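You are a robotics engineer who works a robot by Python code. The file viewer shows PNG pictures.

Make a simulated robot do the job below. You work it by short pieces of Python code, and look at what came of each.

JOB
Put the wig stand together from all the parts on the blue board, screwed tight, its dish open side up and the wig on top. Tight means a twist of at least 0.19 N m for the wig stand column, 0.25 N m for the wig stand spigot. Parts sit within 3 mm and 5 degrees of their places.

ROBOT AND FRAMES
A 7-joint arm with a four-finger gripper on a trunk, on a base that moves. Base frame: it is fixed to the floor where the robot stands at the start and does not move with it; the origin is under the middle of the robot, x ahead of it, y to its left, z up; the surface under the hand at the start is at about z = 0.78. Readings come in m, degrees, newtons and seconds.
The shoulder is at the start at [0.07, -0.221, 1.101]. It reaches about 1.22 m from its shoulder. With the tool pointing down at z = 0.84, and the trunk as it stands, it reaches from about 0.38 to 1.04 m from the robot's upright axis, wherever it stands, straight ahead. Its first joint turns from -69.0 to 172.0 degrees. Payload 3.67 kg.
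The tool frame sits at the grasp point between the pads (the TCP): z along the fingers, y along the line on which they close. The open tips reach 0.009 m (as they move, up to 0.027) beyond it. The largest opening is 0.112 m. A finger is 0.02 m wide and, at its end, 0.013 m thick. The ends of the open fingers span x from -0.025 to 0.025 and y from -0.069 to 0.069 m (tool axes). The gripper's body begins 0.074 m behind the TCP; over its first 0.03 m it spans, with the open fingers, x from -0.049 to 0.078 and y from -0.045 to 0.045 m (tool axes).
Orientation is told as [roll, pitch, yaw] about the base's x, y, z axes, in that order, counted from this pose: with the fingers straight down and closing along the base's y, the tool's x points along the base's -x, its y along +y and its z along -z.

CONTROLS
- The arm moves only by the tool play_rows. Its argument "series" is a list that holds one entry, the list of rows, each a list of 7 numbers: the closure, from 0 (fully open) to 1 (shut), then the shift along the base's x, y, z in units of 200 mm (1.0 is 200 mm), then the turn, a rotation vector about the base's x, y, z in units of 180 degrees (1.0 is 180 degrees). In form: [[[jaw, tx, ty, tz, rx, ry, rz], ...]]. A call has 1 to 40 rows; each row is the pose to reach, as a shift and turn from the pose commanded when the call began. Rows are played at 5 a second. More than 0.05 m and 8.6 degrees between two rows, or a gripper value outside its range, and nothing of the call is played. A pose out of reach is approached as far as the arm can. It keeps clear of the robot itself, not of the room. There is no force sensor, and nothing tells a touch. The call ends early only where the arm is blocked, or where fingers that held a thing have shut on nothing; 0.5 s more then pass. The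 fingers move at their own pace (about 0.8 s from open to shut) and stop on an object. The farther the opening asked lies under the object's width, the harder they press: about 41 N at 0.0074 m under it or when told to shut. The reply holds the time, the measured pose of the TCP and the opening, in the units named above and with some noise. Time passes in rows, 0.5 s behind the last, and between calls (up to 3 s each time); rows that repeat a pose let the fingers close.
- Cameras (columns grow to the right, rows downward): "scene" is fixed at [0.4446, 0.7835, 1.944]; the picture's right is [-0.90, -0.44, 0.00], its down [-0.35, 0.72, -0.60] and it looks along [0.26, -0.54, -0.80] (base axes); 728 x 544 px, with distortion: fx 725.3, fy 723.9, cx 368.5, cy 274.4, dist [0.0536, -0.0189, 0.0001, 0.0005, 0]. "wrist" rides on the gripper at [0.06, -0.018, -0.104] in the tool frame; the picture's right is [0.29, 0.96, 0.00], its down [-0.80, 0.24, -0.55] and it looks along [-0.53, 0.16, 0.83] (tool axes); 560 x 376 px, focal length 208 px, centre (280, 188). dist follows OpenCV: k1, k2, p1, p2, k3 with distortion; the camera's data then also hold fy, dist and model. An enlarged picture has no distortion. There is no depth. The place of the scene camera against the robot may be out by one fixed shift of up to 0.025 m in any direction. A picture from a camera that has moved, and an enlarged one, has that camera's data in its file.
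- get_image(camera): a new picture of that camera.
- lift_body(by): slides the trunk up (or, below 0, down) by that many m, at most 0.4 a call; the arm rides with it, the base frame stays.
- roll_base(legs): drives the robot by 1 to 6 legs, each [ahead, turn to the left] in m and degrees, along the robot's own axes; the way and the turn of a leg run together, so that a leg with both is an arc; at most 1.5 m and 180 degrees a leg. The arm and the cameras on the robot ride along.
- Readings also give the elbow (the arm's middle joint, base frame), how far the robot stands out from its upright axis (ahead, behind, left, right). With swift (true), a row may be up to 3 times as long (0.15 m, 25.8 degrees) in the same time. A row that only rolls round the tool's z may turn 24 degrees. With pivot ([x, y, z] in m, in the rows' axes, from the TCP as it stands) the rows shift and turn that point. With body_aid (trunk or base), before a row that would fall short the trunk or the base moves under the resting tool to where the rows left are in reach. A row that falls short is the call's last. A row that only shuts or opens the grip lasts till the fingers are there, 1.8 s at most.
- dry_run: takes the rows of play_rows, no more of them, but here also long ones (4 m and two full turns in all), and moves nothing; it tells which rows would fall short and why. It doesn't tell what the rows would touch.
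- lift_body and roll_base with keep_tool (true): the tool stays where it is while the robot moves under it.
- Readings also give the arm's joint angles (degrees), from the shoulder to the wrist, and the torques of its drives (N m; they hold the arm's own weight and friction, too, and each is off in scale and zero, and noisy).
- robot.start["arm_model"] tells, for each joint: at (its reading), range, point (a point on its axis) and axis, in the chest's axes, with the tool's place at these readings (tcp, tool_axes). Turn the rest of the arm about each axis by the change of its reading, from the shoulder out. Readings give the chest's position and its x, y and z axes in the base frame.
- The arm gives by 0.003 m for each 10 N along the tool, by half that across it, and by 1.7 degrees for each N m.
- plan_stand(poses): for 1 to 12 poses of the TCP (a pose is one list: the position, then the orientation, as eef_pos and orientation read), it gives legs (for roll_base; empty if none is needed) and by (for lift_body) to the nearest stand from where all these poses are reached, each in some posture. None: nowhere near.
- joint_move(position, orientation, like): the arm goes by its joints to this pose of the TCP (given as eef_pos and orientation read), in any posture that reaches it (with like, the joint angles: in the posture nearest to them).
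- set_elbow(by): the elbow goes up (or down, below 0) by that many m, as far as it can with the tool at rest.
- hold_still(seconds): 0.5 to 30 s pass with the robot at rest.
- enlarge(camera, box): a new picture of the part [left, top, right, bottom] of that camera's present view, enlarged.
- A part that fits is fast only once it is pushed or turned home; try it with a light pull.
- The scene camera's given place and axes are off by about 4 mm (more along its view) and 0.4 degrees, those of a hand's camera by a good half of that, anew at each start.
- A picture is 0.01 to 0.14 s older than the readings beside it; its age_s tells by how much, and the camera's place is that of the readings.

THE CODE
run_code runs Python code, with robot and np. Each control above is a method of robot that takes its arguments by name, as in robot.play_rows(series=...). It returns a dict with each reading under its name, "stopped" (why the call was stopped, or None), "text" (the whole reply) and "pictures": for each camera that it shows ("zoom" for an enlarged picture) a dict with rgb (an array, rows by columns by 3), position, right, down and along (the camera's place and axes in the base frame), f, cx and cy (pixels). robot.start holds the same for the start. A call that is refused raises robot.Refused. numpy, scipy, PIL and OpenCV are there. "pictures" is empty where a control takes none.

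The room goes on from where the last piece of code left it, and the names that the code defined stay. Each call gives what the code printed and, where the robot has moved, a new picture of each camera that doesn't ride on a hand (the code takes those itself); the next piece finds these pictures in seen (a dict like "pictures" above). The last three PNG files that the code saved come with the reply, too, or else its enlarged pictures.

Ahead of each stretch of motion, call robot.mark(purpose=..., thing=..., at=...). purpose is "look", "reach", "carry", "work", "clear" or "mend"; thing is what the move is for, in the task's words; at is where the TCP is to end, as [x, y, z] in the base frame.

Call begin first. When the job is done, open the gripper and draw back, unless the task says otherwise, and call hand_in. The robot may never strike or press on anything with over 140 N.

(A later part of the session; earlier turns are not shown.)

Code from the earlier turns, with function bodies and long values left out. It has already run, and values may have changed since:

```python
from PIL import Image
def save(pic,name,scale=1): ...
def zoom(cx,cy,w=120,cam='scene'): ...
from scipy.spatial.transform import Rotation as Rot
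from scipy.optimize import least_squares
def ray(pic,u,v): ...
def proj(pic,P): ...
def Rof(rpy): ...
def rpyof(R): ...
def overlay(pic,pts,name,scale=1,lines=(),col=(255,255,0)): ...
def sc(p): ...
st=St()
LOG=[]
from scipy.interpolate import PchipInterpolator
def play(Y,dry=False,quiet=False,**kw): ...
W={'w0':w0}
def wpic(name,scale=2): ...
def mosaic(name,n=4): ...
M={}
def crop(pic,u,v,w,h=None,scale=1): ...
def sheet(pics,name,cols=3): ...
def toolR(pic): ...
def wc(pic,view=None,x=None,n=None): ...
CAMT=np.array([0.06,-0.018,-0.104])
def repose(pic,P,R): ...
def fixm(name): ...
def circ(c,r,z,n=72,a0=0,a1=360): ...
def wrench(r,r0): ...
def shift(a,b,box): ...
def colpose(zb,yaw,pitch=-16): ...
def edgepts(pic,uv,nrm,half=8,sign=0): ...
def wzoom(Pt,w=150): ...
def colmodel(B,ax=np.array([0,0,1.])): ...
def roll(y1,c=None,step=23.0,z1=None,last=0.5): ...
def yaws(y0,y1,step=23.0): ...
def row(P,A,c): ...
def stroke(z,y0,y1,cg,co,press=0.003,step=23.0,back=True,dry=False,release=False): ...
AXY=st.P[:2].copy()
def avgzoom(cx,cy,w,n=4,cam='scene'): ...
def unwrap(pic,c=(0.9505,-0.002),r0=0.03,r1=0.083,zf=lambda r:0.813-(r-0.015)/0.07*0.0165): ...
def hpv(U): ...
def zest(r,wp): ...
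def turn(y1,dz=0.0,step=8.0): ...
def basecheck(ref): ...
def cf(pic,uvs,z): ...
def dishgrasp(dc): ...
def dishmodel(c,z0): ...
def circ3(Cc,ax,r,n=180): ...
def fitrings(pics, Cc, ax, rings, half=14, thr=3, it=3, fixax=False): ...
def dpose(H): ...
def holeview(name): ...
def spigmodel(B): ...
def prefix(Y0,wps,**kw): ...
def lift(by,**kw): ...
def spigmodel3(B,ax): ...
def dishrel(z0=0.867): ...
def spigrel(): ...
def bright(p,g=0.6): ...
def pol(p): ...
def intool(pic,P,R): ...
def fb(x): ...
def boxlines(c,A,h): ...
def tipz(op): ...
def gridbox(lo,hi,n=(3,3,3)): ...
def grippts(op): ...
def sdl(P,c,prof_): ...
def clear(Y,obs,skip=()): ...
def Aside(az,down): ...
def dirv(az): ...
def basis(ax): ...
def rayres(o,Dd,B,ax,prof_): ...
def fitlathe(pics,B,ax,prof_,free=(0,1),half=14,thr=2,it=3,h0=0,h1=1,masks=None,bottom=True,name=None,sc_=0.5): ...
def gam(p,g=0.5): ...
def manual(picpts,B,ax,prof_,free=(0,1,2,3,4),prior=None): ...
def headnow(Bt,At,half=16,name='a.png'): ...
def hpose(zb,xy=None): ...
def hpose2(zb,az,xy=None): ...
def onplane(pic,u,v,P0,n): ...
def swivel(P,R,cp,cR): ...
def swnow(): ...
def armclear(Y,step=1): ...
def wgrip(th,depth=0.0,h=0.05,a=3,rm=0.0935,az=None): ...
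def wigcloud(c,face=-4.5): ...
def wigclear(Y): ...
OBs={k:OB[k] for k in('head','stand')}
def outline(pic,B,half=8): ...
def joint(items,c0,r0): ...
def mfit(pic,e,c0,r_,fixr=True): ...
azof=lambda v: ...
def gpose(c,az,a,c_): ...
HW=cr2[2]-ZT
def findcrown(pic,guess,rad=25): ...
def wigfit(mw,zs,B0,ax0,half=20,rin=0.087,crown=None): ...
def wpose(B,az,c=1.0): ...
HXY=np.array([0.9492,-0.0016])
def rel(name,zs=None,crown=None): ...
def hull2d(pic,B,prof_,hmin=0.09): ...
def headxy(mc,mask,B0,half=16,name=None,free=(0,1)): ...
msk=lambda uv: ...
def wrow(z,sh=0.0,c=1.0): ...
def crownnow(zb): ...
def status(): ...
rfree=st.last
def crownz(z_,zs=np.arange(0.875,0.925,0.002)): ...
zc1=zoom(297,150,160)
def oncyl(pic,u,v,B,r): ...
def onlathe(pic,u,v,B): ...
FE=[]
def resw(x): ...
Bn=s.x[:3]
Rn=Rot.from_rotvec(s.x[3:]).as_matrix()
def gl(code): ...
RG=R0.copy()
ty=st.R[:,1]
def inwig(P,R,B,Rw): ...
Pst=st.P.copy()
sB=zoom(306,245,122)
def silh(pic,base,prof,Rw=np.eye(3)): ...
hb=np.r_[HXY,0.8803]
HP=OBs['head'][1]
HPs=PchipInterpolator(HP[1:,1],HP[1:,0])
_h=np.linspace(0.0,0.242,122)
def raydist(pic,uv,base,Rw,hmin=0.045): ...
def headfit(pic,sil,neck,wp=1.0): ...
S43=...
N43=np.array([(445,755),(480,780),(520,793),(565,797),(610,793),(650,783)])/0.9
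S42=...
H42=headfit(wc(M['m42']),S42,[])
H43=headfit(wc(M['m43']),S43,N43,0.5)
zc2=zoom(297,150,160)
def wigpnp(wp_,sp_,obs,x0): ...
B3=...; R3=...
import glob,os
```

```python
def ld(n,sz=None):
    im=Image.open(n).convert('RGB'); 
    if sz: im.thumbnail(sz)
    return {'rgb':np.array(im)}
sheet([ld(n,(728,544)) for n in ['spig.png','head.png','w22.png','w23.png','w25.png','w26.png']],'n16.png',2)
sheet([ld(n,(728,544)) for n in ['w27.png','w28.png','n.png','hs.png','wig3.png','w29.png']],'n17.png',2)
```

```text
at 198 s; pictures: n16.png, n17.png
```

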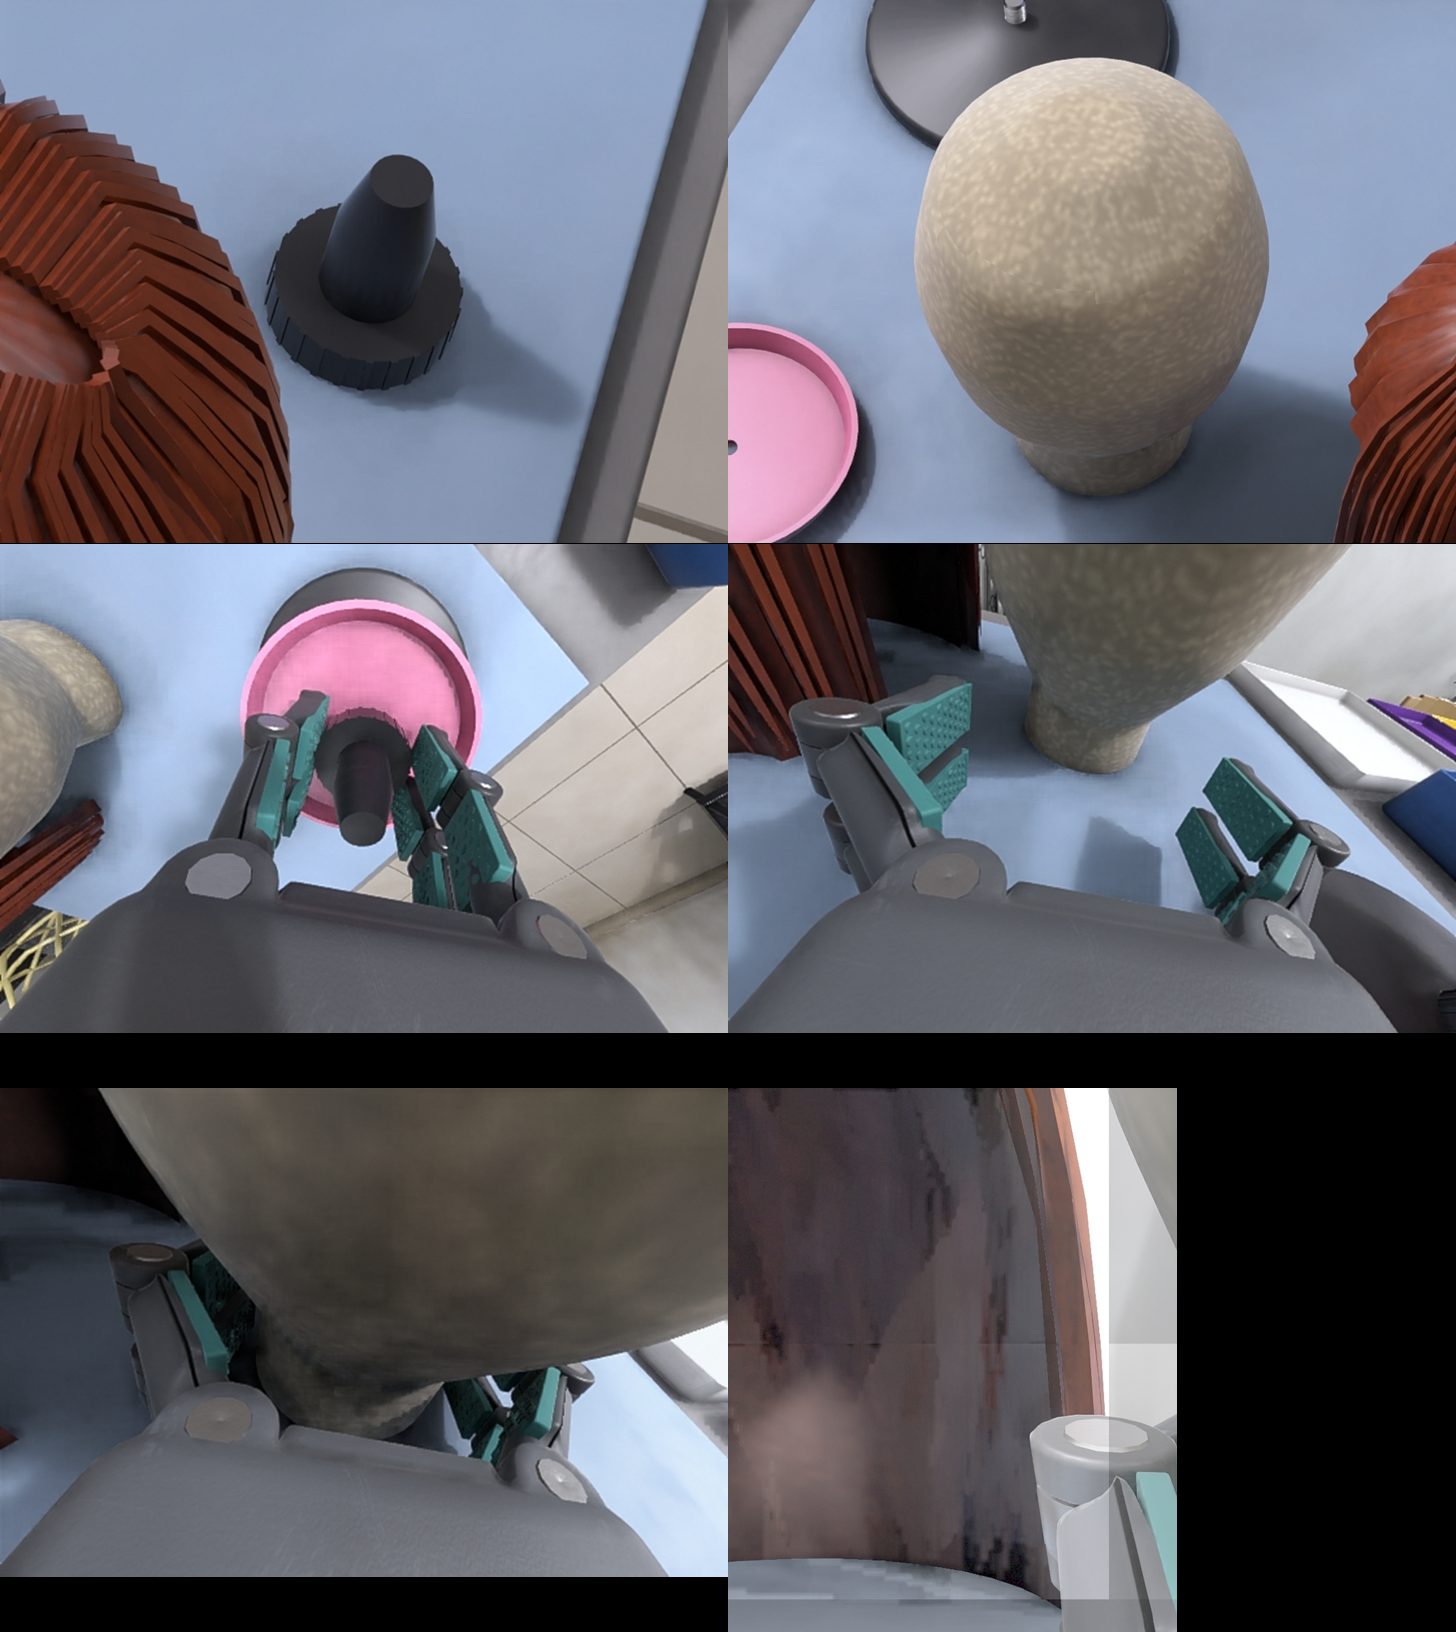

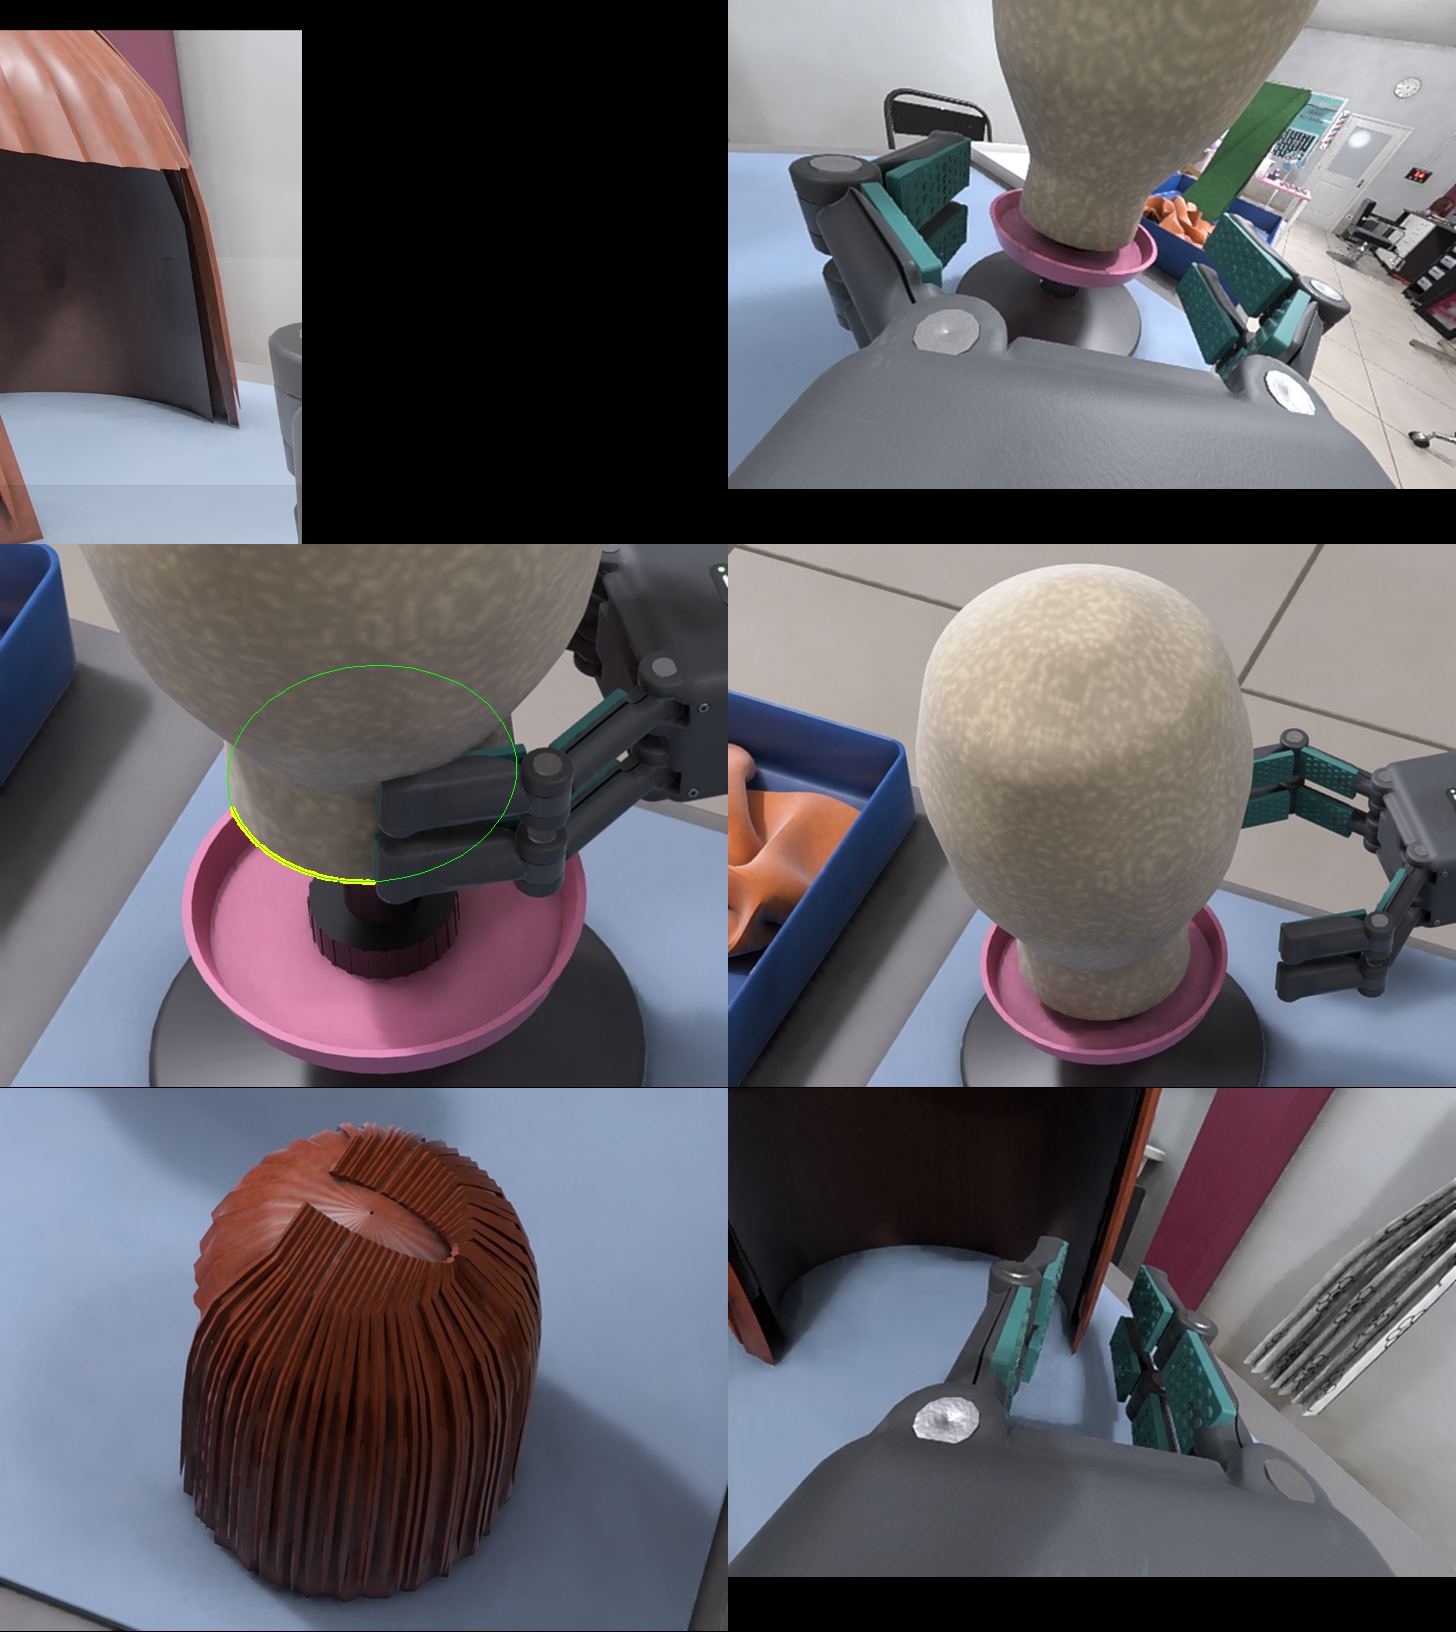

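```python
from scipy.spatial.transform import Slerp
def seg(P0,Ra,P1,Rb,us,c):
    sl=Slerp([0,1],Rot.from_matrix([Ra,Rb])); return [row(P0+(P1-P0)*u,rpyof(sl(u).as_matrix()),c) for u in us]
P1=Pst+0.0036*ty+[0,0,0.002]
Y=np.array(seg(st.P,st.R,P1,RG,[0.08,0.22,0.4,0.58,0.75,0.9,1.0],st.c)); print(st.c,0.112*(1-st.c)); print(Y)
robot.mark(purpose='mend',thing='wig stand head and wig',at=[float(a) for a in P1])
try: r=play(Y)
except RuntimeError as e: print(e)
print(wrench(st.last,rfree))
zc3=zoom(297,150,160); sC=zoom(306,245,122); print('stand',shift(sB,sC,(120,290,200,400))[0],shift(sB,sC,(560,290,650,420))[0])
sheet([zc1,zc3,sB,sC],'n18.png',2); wpic('w44')
```

```text
0.8214285714285714 0.020000000000000004
[[   1.0398   -0.0823    1.0166    1.0493   68.9877 -103.5498    0.8214]
 [   1.0391   -0.0797    1.0199    1.9725   68.4367 -102.6249    0.8214]
 [   1.0383   -0.0764    1.0241    3.0926   67.7207 -101.5026    0.8214]
 [   1.0374   -0.073     1.0284    4.1435   66.9969 -100.4495    0.8214]
 [   1.0366   -0.0699    1.0324    5.0774   66.3068  -99.5135    0.8214]
 [   1.0359   -0.0671    1.0359    5.8578   65.6931  -98.7313    0.8214]
 [   1.0354   -0.0653    1.0383    6.3568   65.2816  -98.2311    0.8214]]
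t 199.5 pos [1.0351, -0.0644, 1.0346] ori [8.6, 64.3, -96.2] open 0.0213 stop None
  q [85.6, 43.7, 69.4, 62.3, -5.0, -40.8, 80.4] tau [59.17, 4.4, 20.2, -4.29, 1.89, 0.06, 0.46] elbow [0.5742, -0.4482, 1.3055] chest [0.0012, -0.0007, 1.35]
(array([ 0.6,  2.4, -5.8]), array([ 5.33,  1.69,  2.32, -1.46,  0.67, -0.1 ,  0.14]))
stand [0.0646 0.0711] [ 0.0644 -0.093 ]
at 200 s; pictures: scene, n18.png, w44.png
```

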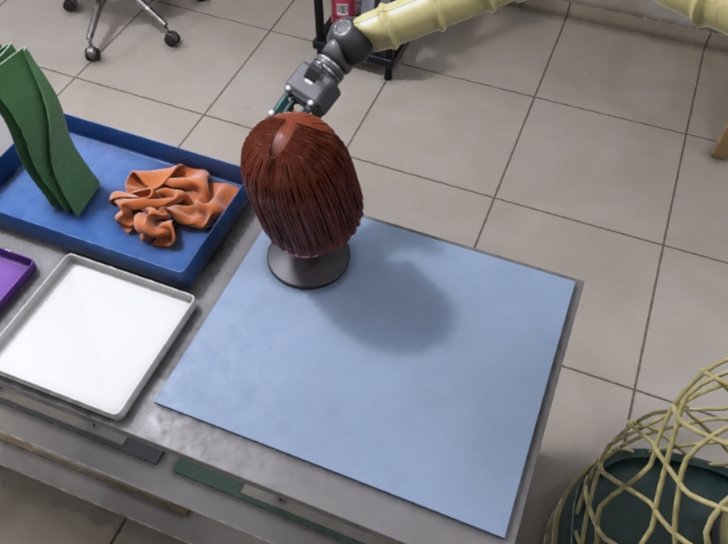

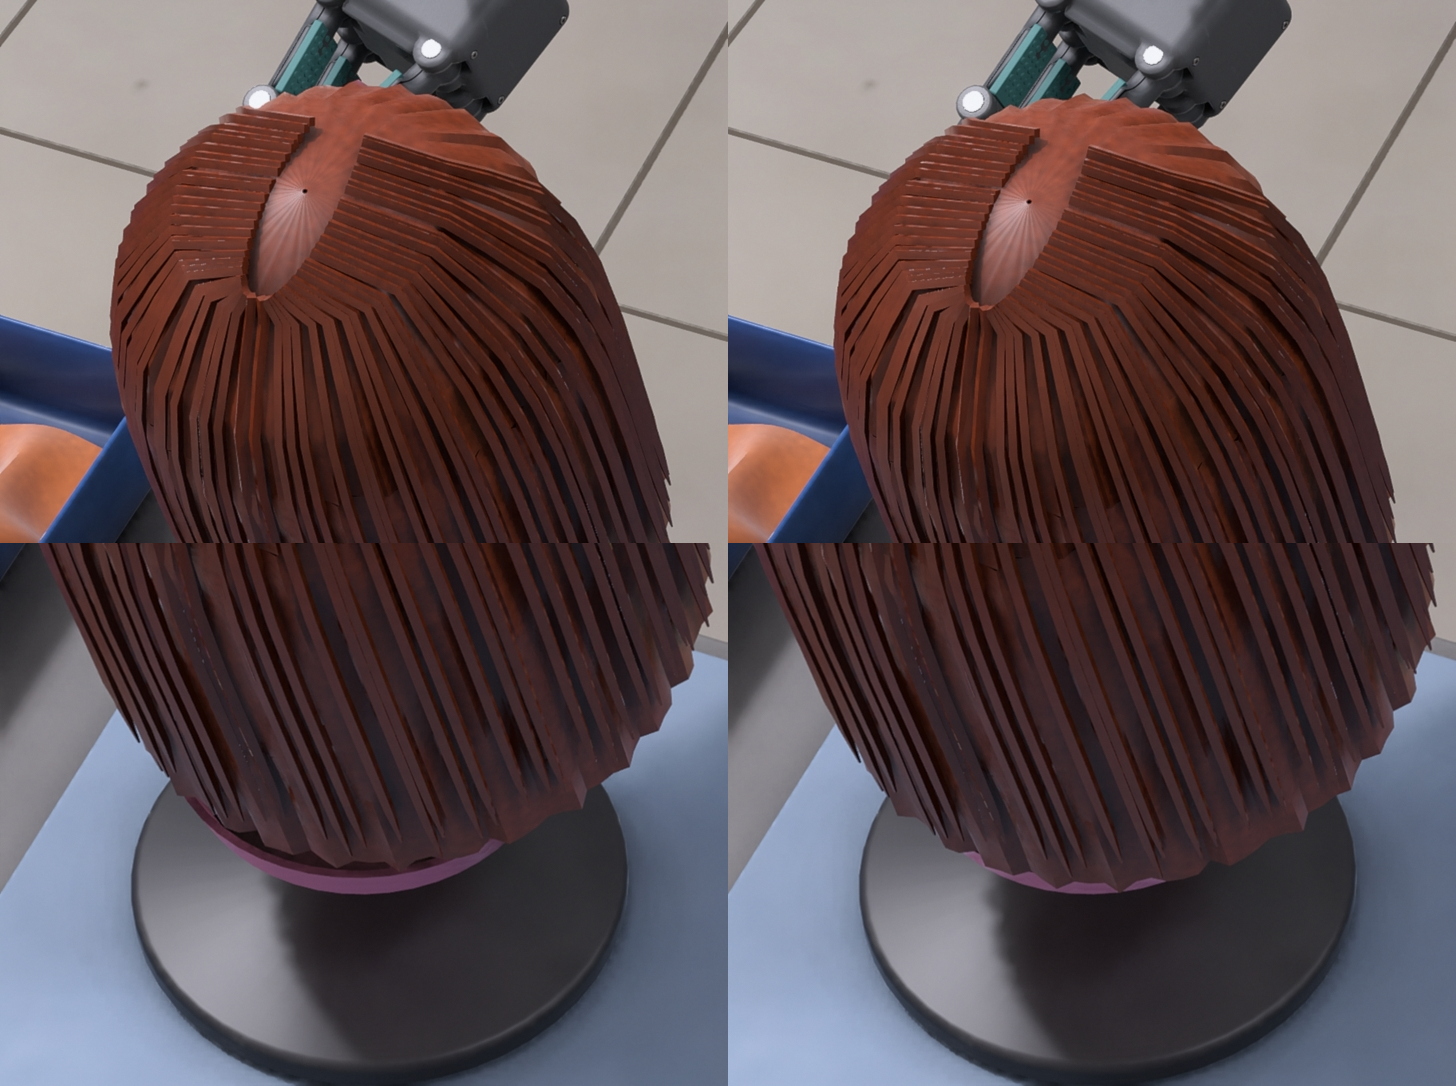

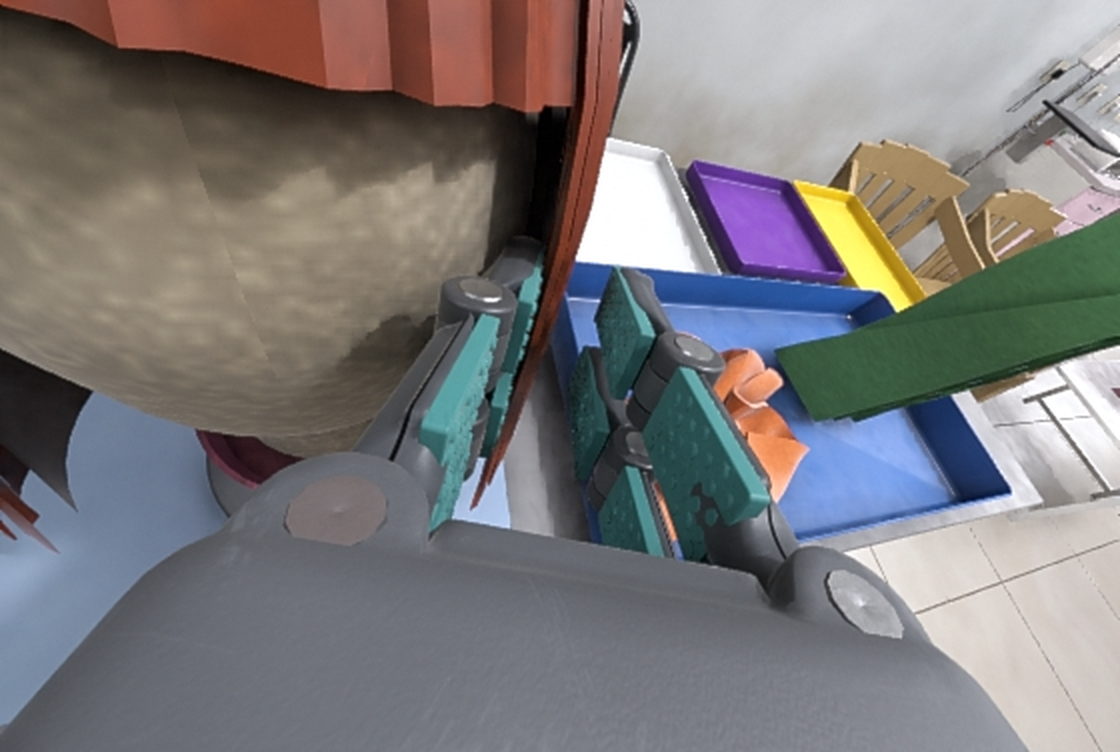

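```python
m=mosaic('m44'); P44,A44=fixm('m44'); print(P44,A44)
for l in LOG[-16:]: print(l[0].round(4),round(l[2],2),l[3]['eef_pos'],l[3]['orientation'],l[3]['joint torques'])
m44=wc(repose(M['m44'],(np.array(st.last['eef_pos'])+np.array(M['m44_raw']['position'])-toolR(M['m44_raw'])@CAMT)/2,toolR(M['m44_raw'])))
print(rpyof(toolR(M['m44_raw'])),np.array(M['m44_raw']['position'])-toolR(M['m44_raw'])@CAMT)
L=silh(m44,hb,OBs['head'][1][[1,2,4,6,8,9,10,11,12,13,14]])+[circ(np.array(AXY),0.066,0.879,80,0,360),circ(np.array(AXY),0.0857,0.795,80,0,360)]
overlay(crop(gam(m44),700,600,1400,1200),[],'n19.png',0.9,lines=L)
```

```text
mosaic m44 8.7 s [0. 0. 0.] (829.9, 1120.0, 752.0) (829.9, 1120.0, 752.0)
[ 1.0355 -0.0649  1.0362] [  7.9752  64.6184 -96.7684]
[0.6993 0.2782 0.9005] 0.81 [0.6992, 0.2783, 0.9028] [-0.5, 65.1, -36.2] [46.24, 3.88, 15.24, 0.0, 1.06, -0.76, 0.21]
[0.6993 0.2782 0.9125] 0.85 [0.6971, 0.2799, 0.9145] [0.5, 65.0, -35.3] [46.85, 3.3, 16.04, -0.13, 1.21, -0.72, 0.14]
[0.6993 0.2782 0.9125] 1.0 [0.697, 0.2801, 0.9148] [1.4, 65.1, -34.5] [45.83, 3.85, 15.45, 0.63, 1.15, -0.72, 0.37]
[0.6993 0.2782 0.9325] 1.0 [0.6987, 0.2797, 0.9339] [0.1, 64.8, -35.8] [47.49, 3.31, 16.85, -0.02, 1.66, -0.9, 0.39]
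[0.7803 0.2446 1.275 ] 1.0 [0.7802, 0.2453, 1.2759] [6.0, 65.2, -62.5] [39.23, -12.35, 20.63, -3.18, 1.38, 0.5, 0.33]
[ 1.0272 -0.0649  1.22  ] 1.0 [1.0286, -0.0666, 1.2221] [5.8, 65.1, -98.6] [52.75, -5.38, 18.82, -4.29, 1.28, 0.23, 0.34]
[ 1.0255 -0.0619  1.137 ] 1.0 [1.0262, -0.0633, 1.1376] [5.7, 65.1, -98.8] [52.69, -0.58, 18.58, -2.49, 1.29, 0.01, 0.41]
[ 1.0291 -0.0637  1.069 ] 1.0 [1.0297, -0.0647, 1.0679] [5.5, 65.1, -98.8] [53.07, 1.3, 17.94, -3.17, 1.21, 0.12, 0.23]
[ 1.0291 -0.0637  1.061 ] 1.0 [1.0285, -0.0646, 1.0612] [5.4, 65.1, -98.8] [54.24, 2.46, 17.58, -2.66, 1.22, 0.23, 0.3]
[ 1.0291 -0.0637  1.054 ] 1.0 [1.0301, -0.0652, 1.0547] [5.4, 65.2, -99.0] [53.93, 2.43, 17.85, -2.66, 1.21, 0.17, 0.28]
[ 1.0291 -0.0637  1.048 ] 1.0 [1.03, -0.0635, 1.0488] [5.6, 65.2, -98.7] [53.84, 2.71, 17.88, -2.83, 1.22, 0.16, 0.32]
[ 1.0291 -0.0637  1.041 ] 1.0 [1.0301, -0.0644, 1.0425] [5.5, 65.2, -98.7] [53.72, 2.37, 17.51, -2.94, 1.29, 0.09, 0.29]
[ 1.0291 -0.0637  1.035 ] 1.0 [1.0287, -0.0642, 1.0383] [4.9, 65.3, -99.3] [49.59, 2.83, 14.77, -2.59, 0.68, -0.05, 0.14]
[ 1.0319 -0.0644  1.0361] 0.88 [1.0325, -0.0655, 1.0374] [6.8, 65.3, -97.6] [51.33, 2.94, 16.34, -1.91, 1.04, -0.03, 0.25]
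[ 1.0295 -0.0797  0.9596] 0.82 [1.0402, -0.0838, 1.0147] [0.5, 69.3, -104.1] [47.47, 6.18, 11.61, -3.2, -0.34, 0.11, -0.08]
[ 1.0354 -0.0653  1.0383] 0.82 [1.0351, -0.0644, 1.0346] [8.6, 64.3, -96.2] [59.17, 4.4, 20.2, -4.29, 1.89, 0.06, 0.46]
[  8.9095  64.2607 -95.9337] [ 1.0361 -0.0647  1.0335]
at 200 s; pictures: n19.png
```

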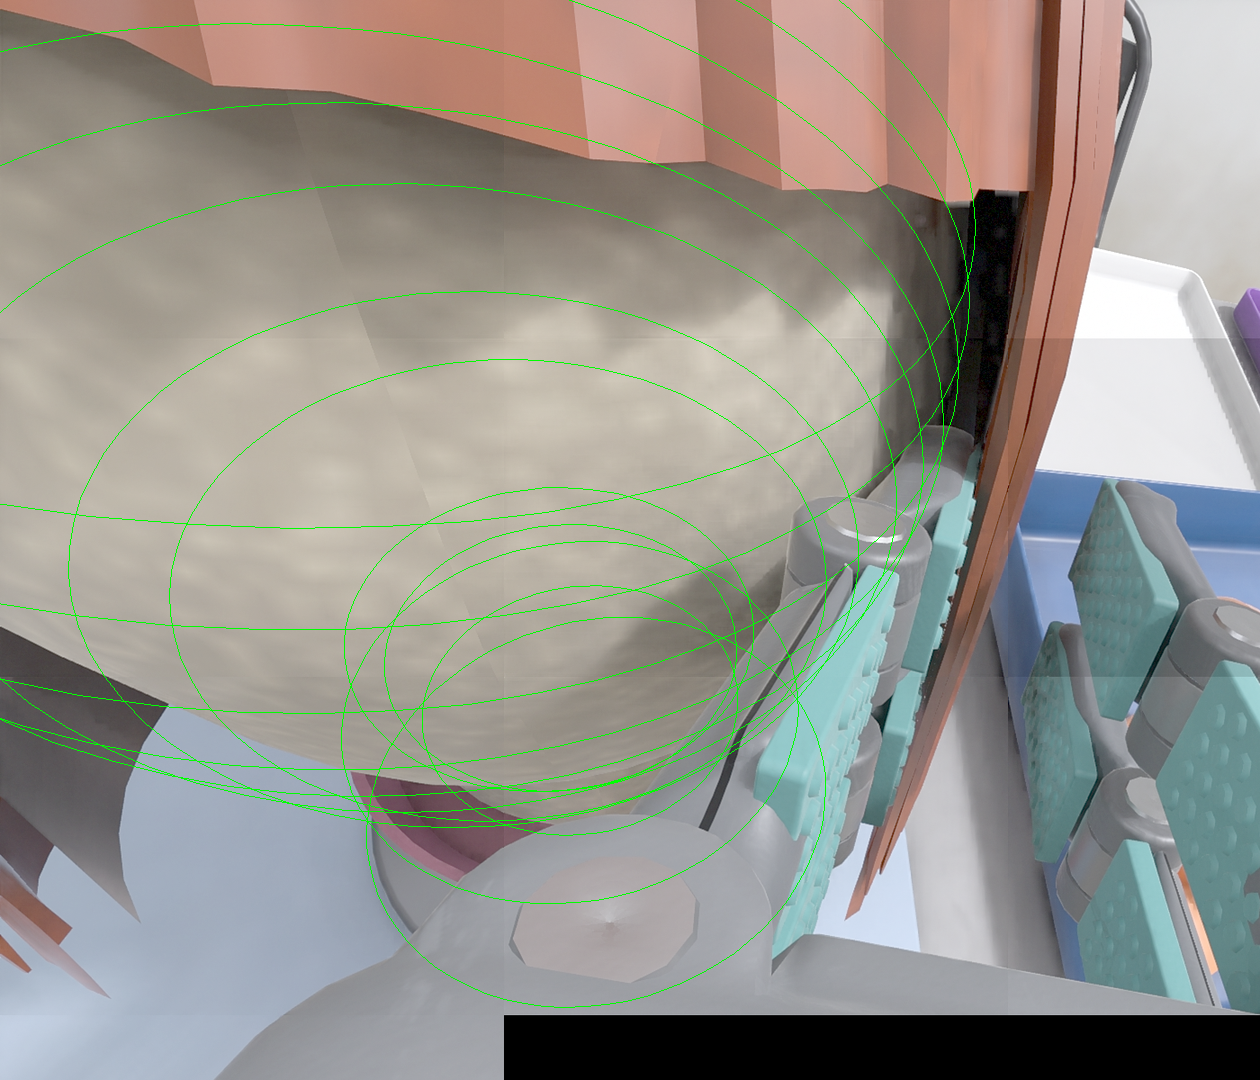

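```python
S44=np.array([(1,628),(90,672),(168,704),(260,745),(350,772),(460,787),(550,785),(620,773),(980,205),(972,280),(958,350),(940,410)])/0.9
N44=np.array([(470,795),(500,812),(545,822)])/0.9
H44=headfit(m44,S44,N44,0.5)
P44=(np.array(st.last['eef_pos'])+np.array(M['m44_raw']['position'])-toolR(M['m44_raw'])@CAMT)/2; R44=Rot.from_matrix([toolR(M['m44_raw']),Rof(st.last['orientation'])]).mean().as_matrix()
B4,R4=wigpnp(wc(repose(W['w44'],P44-[0.0005,-0.001,0.0005],R44)),sc(zc3),[(76,513),(59,554),(16,539),(118,47),(327,88),(434,105),(526,111),(300.5,201.5),(250,305),(360,146),(311,129)],np.r_[Bn,0,0,0])
for (Hb,Hr),(B_,R_),(P_,Rt),op in ((H42,(Bn,Rn),(Pst,RG),0.0128),(H43,(B3,R3),(np.array([1.0403,-0.0833,1.0146]),Rof([0.68,69.22,-103.94])),0.012),(H44,(B4,R4),(P44,R44),0.021)):
    tip=P_+Rt@[0.015,-op/2,0.02]
    print('head c.138 in wig frame',R_.T@(Hb+0.138*Hr[:,2]-B_),'head axis in wig frame',R_.T@Hr[:,2],'tip in head',Hr.T@(tip-Hb),'tip in wig',R_.T@(tip-B_))
inwig(P44,R44,B4,R4)
L=silh(m44,H44[0],OBs['head'][1][[1,2,4,6,8,9,10,11,12,13,14]],H44[1])
overlay(crop(gam(m44),700,600,1400,1200),[],'n20.png',0.9,lines=L)
save(gam(crop(M['m44'],1120,520,500,700,1.6)),'n21.png')
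```

```text
head d mm [0.4 2.  0.2] rot [-2.88  0.2 ] [-0.2 -0.1 -0.2  0.1  0.1  0.2  0.2  0.4  0.7  0.4 -0.3 -1.2 -0.1 -0.1 -0.6  0.2  1.   0.1]
wig B [ 0.9469 -0.025   0.9031] rot [-13.6   1.9  -1.2] axis [0.0363 0.2346 0.9714] c14 [0.952  0.0079 1.0391] crown [0.9559 0.0334 1.145 ] 
 [ 1.  -0.9 -1.3 -0.9  0.6  3.2  1.6  1.5 -1.1 -1.7 -1.9 -0.6 -0.9 -0.1 -2.1  2.4 -0.6 -1.4  0.7 -2.8 -0.6 -2. ]
head c.138 in wig frame [-0.0032  0.0046  0.1174] head axis in wig frame [-0.0325 -0.2245  0.9739] tip in head [ 0.0825 -0.0411  0.16  ] tip in wig [ 0.0794 -0.0393  0.1326]
head c.138 in wig frame [-0.0023  0.0059  0.1214] head axis in wig frame [-0.0416 -0.1821  0.9824] tip in head [ 0.0763 -0.0499  0.1521] tip in wig [ 0.0782 -0.0382  0.131 ]
head c.138 in wig frame [-0.0012  0.0044  0.1196] head axis in wig frame [-0.0289 -0.1862  0.9821] tip in head [ 0.0809 -0.0465  0.1559] tip in wig [ 0.0802 -0.0431  0.1313]
   corner rho,s,h 0.0974 -0.0195 0.1403
   corner rho,s,h 0.0991 -0.0298 0.0914
at 200 s; pictures: n20.png, n21.png
```

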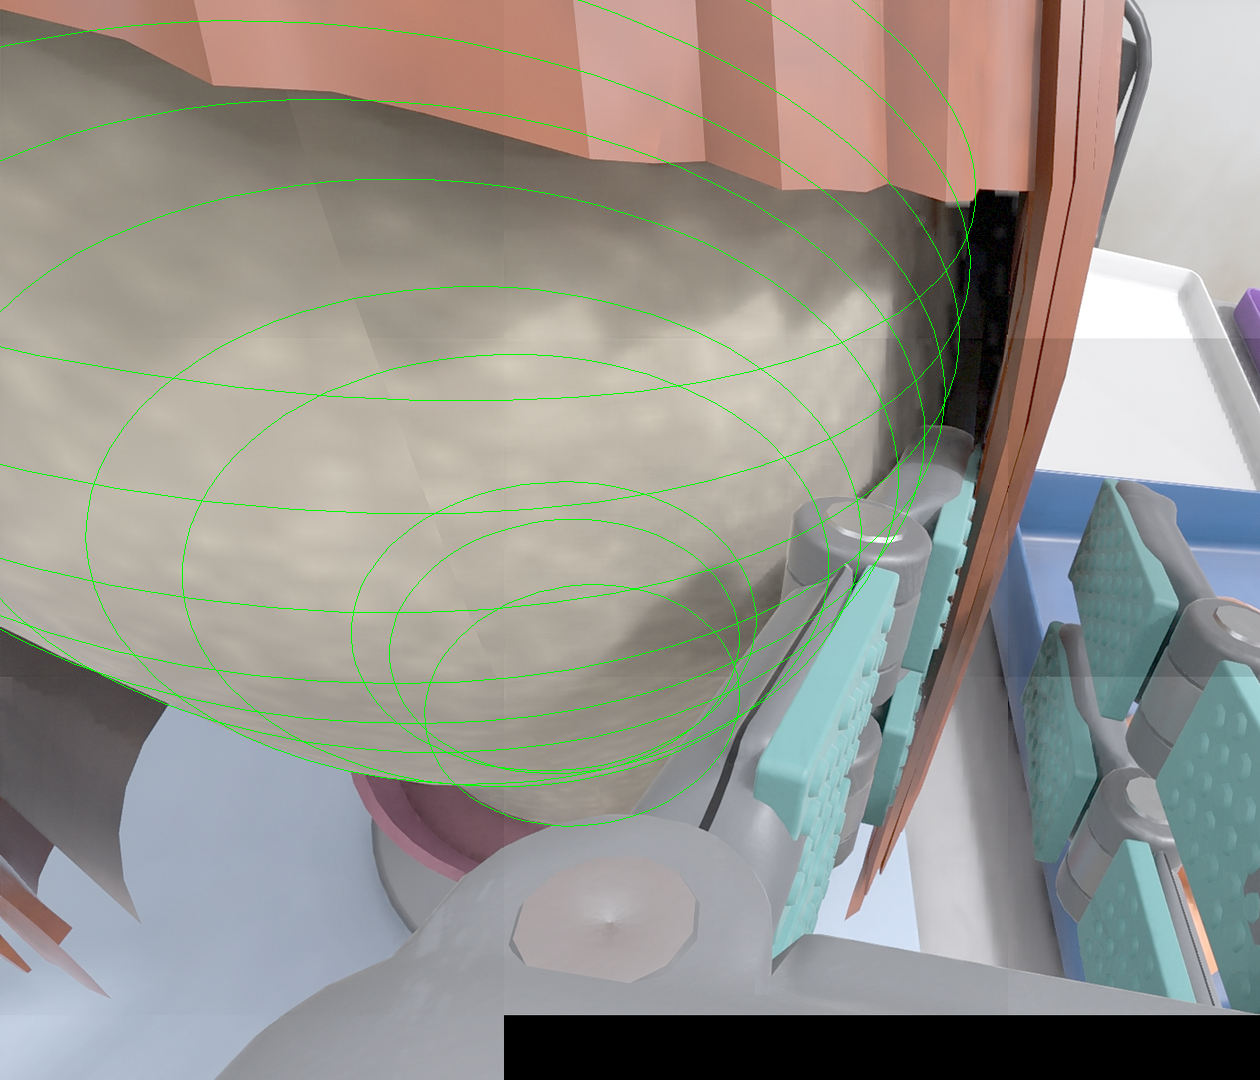

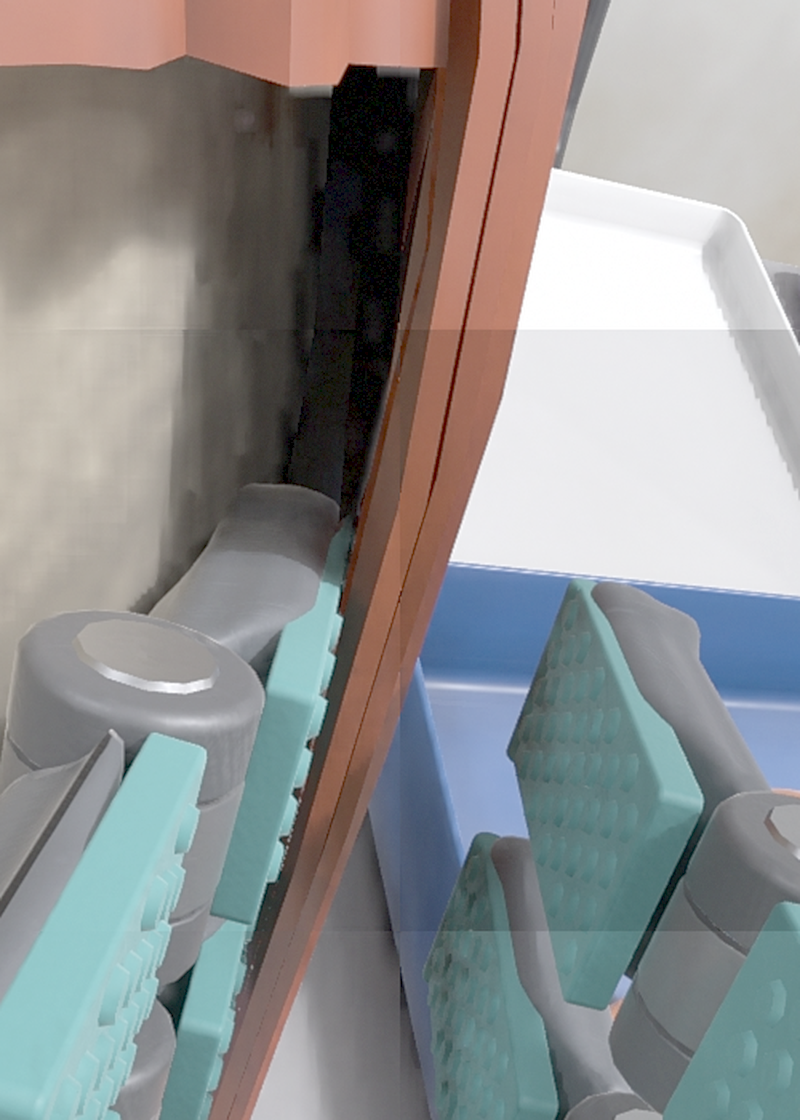

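```python
Pq=st.P.copy(); bk=-np.r_[dirv(76)[:2],0]
def upb(b_,u_): return row(Pq+bk*b_*1e-3+[0,0,u_*1e-3],st.rpy,st.c)
Y=np.array([upb(2,1),upb(5,3),upb(8,6),upb(10.5,9),upb(13,12),upb(14,13)])
robot.mark(purpose='mend',thing='wig',at=[float(a) for a in Y[-1,:3]])
try: r=play(Y)
except RuntimeError as e: print(e)
print(wrench(st.last,rfree))
zc4=zoom(297,150,160); sC=zoom(306,245,122); print('stand',shift(sB,sC,(120,290,200,400))[0],shift(sB,sC,(560,290,650,420))[0])
sheet([zc3,zc4,sB,sC],'n22.png',2); wpic('w45')
```

```text
t 201.0 pos [1.0332, -0.077, 1.0458] ori [8.5, 63.9, -96.3] open 0.0213 stop None
  q [87.3, 45.0, 68.3, 63.7, -5.4, -41.1, 81.4] tau [59.62, 4.25, 20.83, -5.36, 2.26, 0.15, 0.56] elbow [0.5674, -0.4555, 1.3159] chest [0.0014, -0.0005, 1.35]
(array([ 0. ,  2.7, -7.4]), array([ 5.78,  1.54,  2.95, -2.53,  1.04, -0.01,  0.24]))
stand [0.0546 0.0651] [ 0.0796 -0.09  ]
at 201 s; pictures: scene, n22.png, w45.png
```

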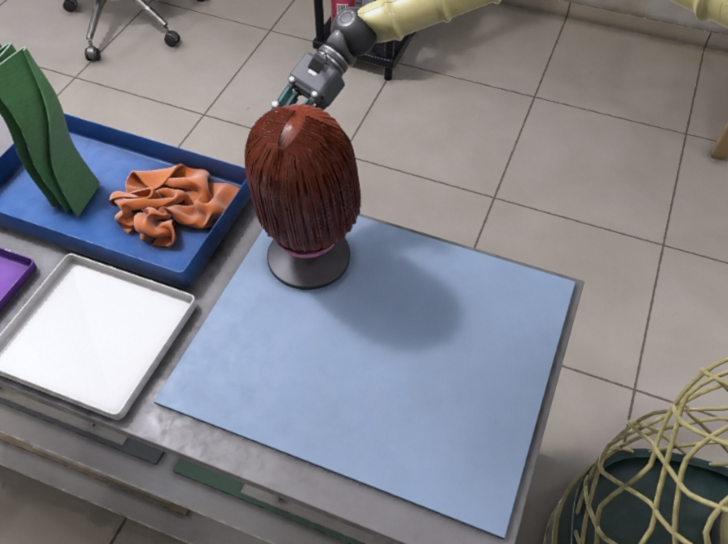

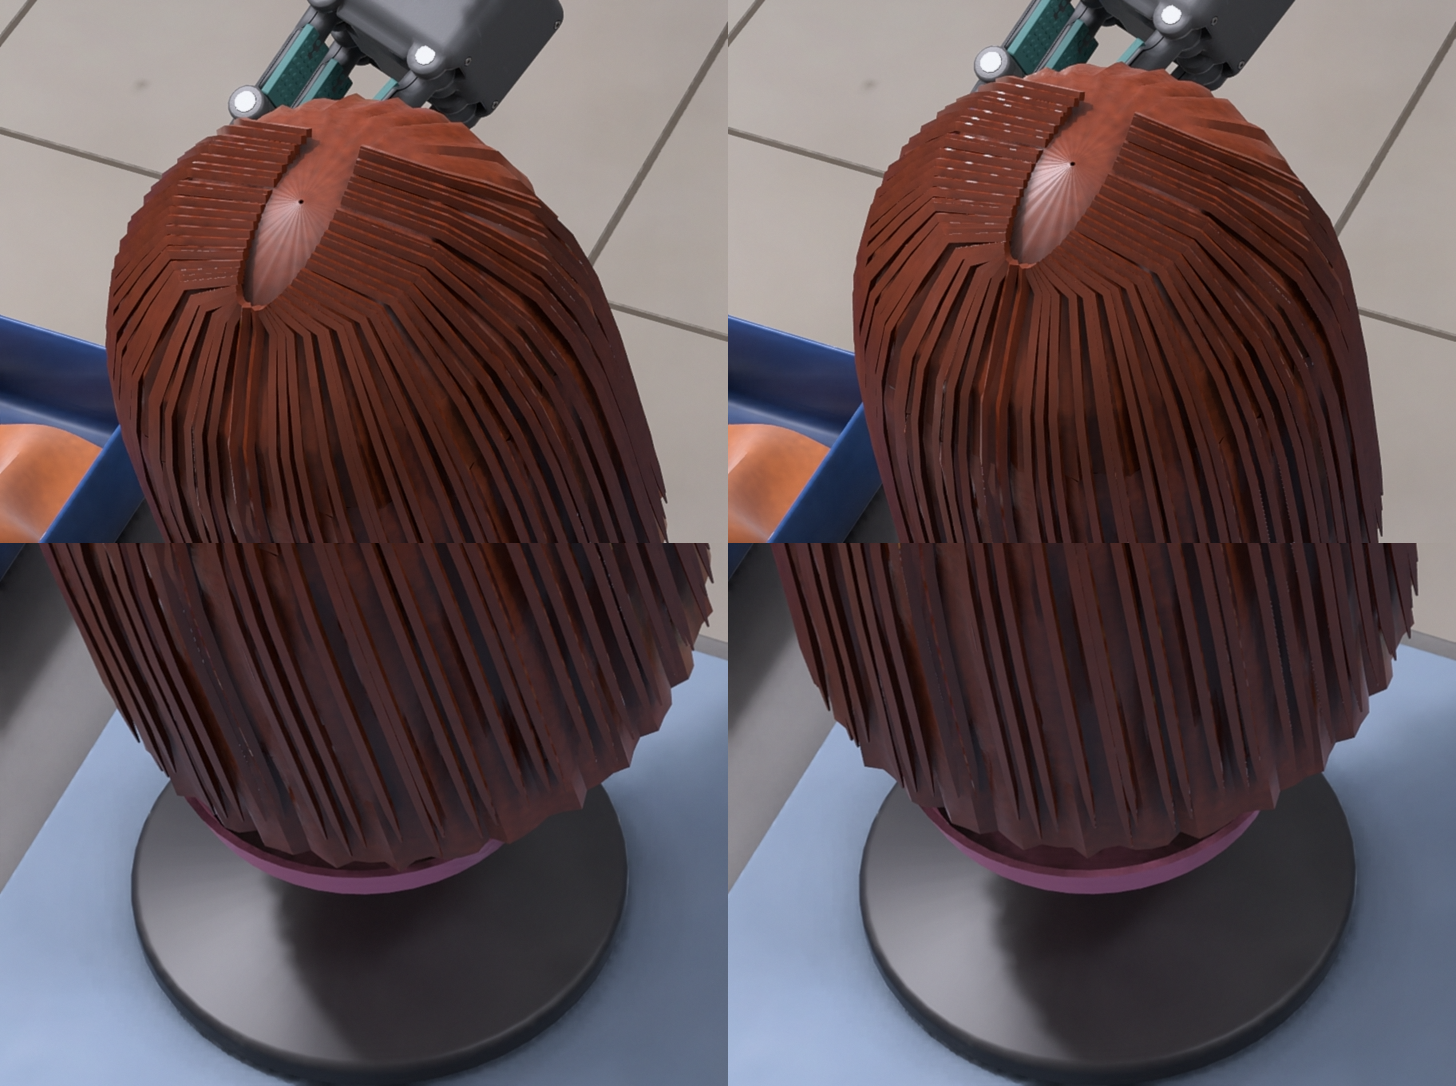

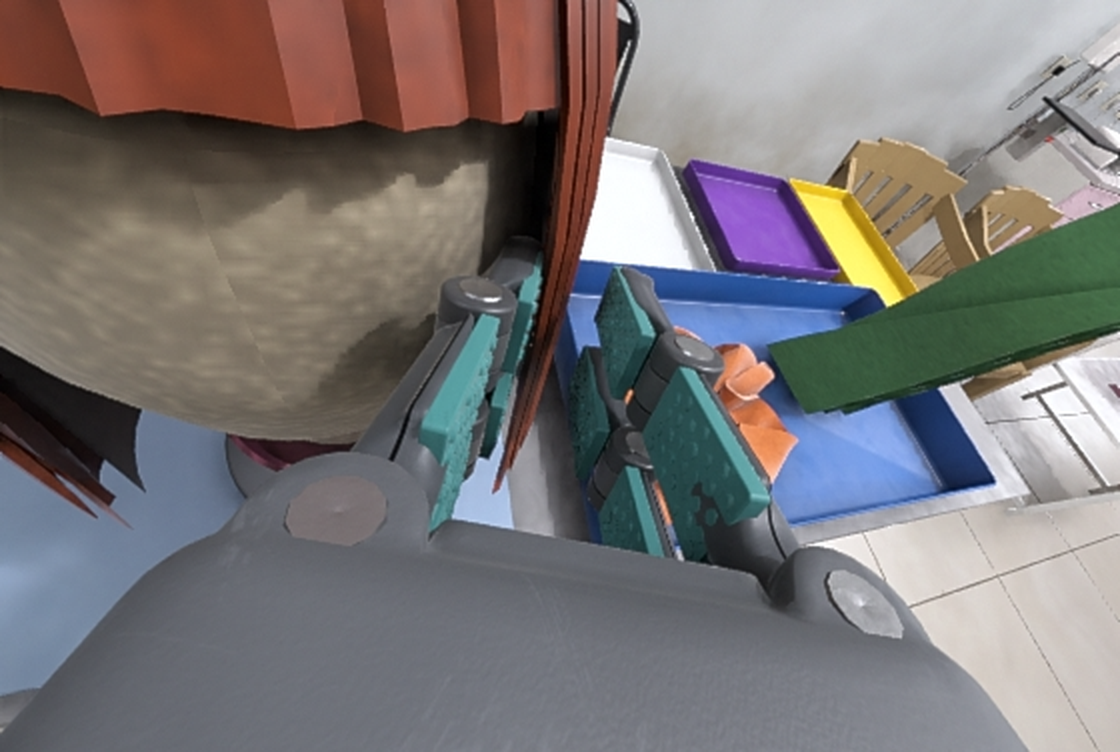

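```python
def meas(name):
    mosaic(name); raw=M[name]; M[name+'_raw']={k:v for k,v in raw.items() if k!='rgb'}
    P_=(np.array(st.last['eef_pos'])+np.array(raw['position'])-toolR(raw)@CAMT)/2; R_=Rot.from_matrix([toolR(raw),Rof(st.last['orientation'])]).mean().as_matrix()
    M[name]=repose(raw,P_,R_); print('tool',P_,rpyof(R_),'off',((P_-st.P)*1e3).round(1),np.degrees(Rot.from_matrix(R_@st.R.T).as_rotvec()).round(2)); return wc(M[name]),P_,R_
m45,P45,R45=meas('m45')
overlay(crop(gam(m45),700,600,1400,1200),[],'n23.png',0.9,lines=[circ(np.array(AXY),0.066,0.879,80,0,360),circ(np.array(AXY),0.0857,0.795,80,0,360)])
save(gam(crop(M['m45'],1120,520,500,700,1.6)),'n24.png')
B5,R5=wigpnp(wc(repose(W['w45'],P45-[0.0005,-0.001,0.0005],R45)),sc(zc4),[(145,492),(133,529),(98,519),(100,116),(298,129),(404,131),(503,123),(344.5,163.5),(288,262),(404,113),(356,93)],np.r_[Bn,0,0,0])
inwig(P45,R45,B5,R5)
```

```text
mosaic m45 9.7 s [0. 0. 0.] (829.9, 1120.0, 752.0) (829.9, 1120.0, 752.0)
tool [ 1.033  -0.0773  1.0457] [  8.48    63.8199 -96.3369] off [ 1.   1.5 -5.6] [-1.57 -0.72 -0.02]
wig B [ 0.9574 -0.0287  0.9097] rot [-10.6  -2.8  -2.1] axis [-0.0457  0.1847  0.9817] c14 [ 0.951  -0.0028  1.0471] crown [0.946  0.0173 1.1541] 
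 [ 0.7  0.3 -0.9 -0.2  0.6  1.7  2.6  0.8 -2.1 -1.2 -1.9 -0.1 -1.2 -0.  -1.8  2.  -0.1 -1.3  0.9 -2.7 -1.3 -2.3]
   corner rho,s,h 0.0968 -0.0203 0.1378
   corner rho,s,h 0.0953 -0.0343 0.0898
at 201 s; pictures: n23.png, n24.png
```

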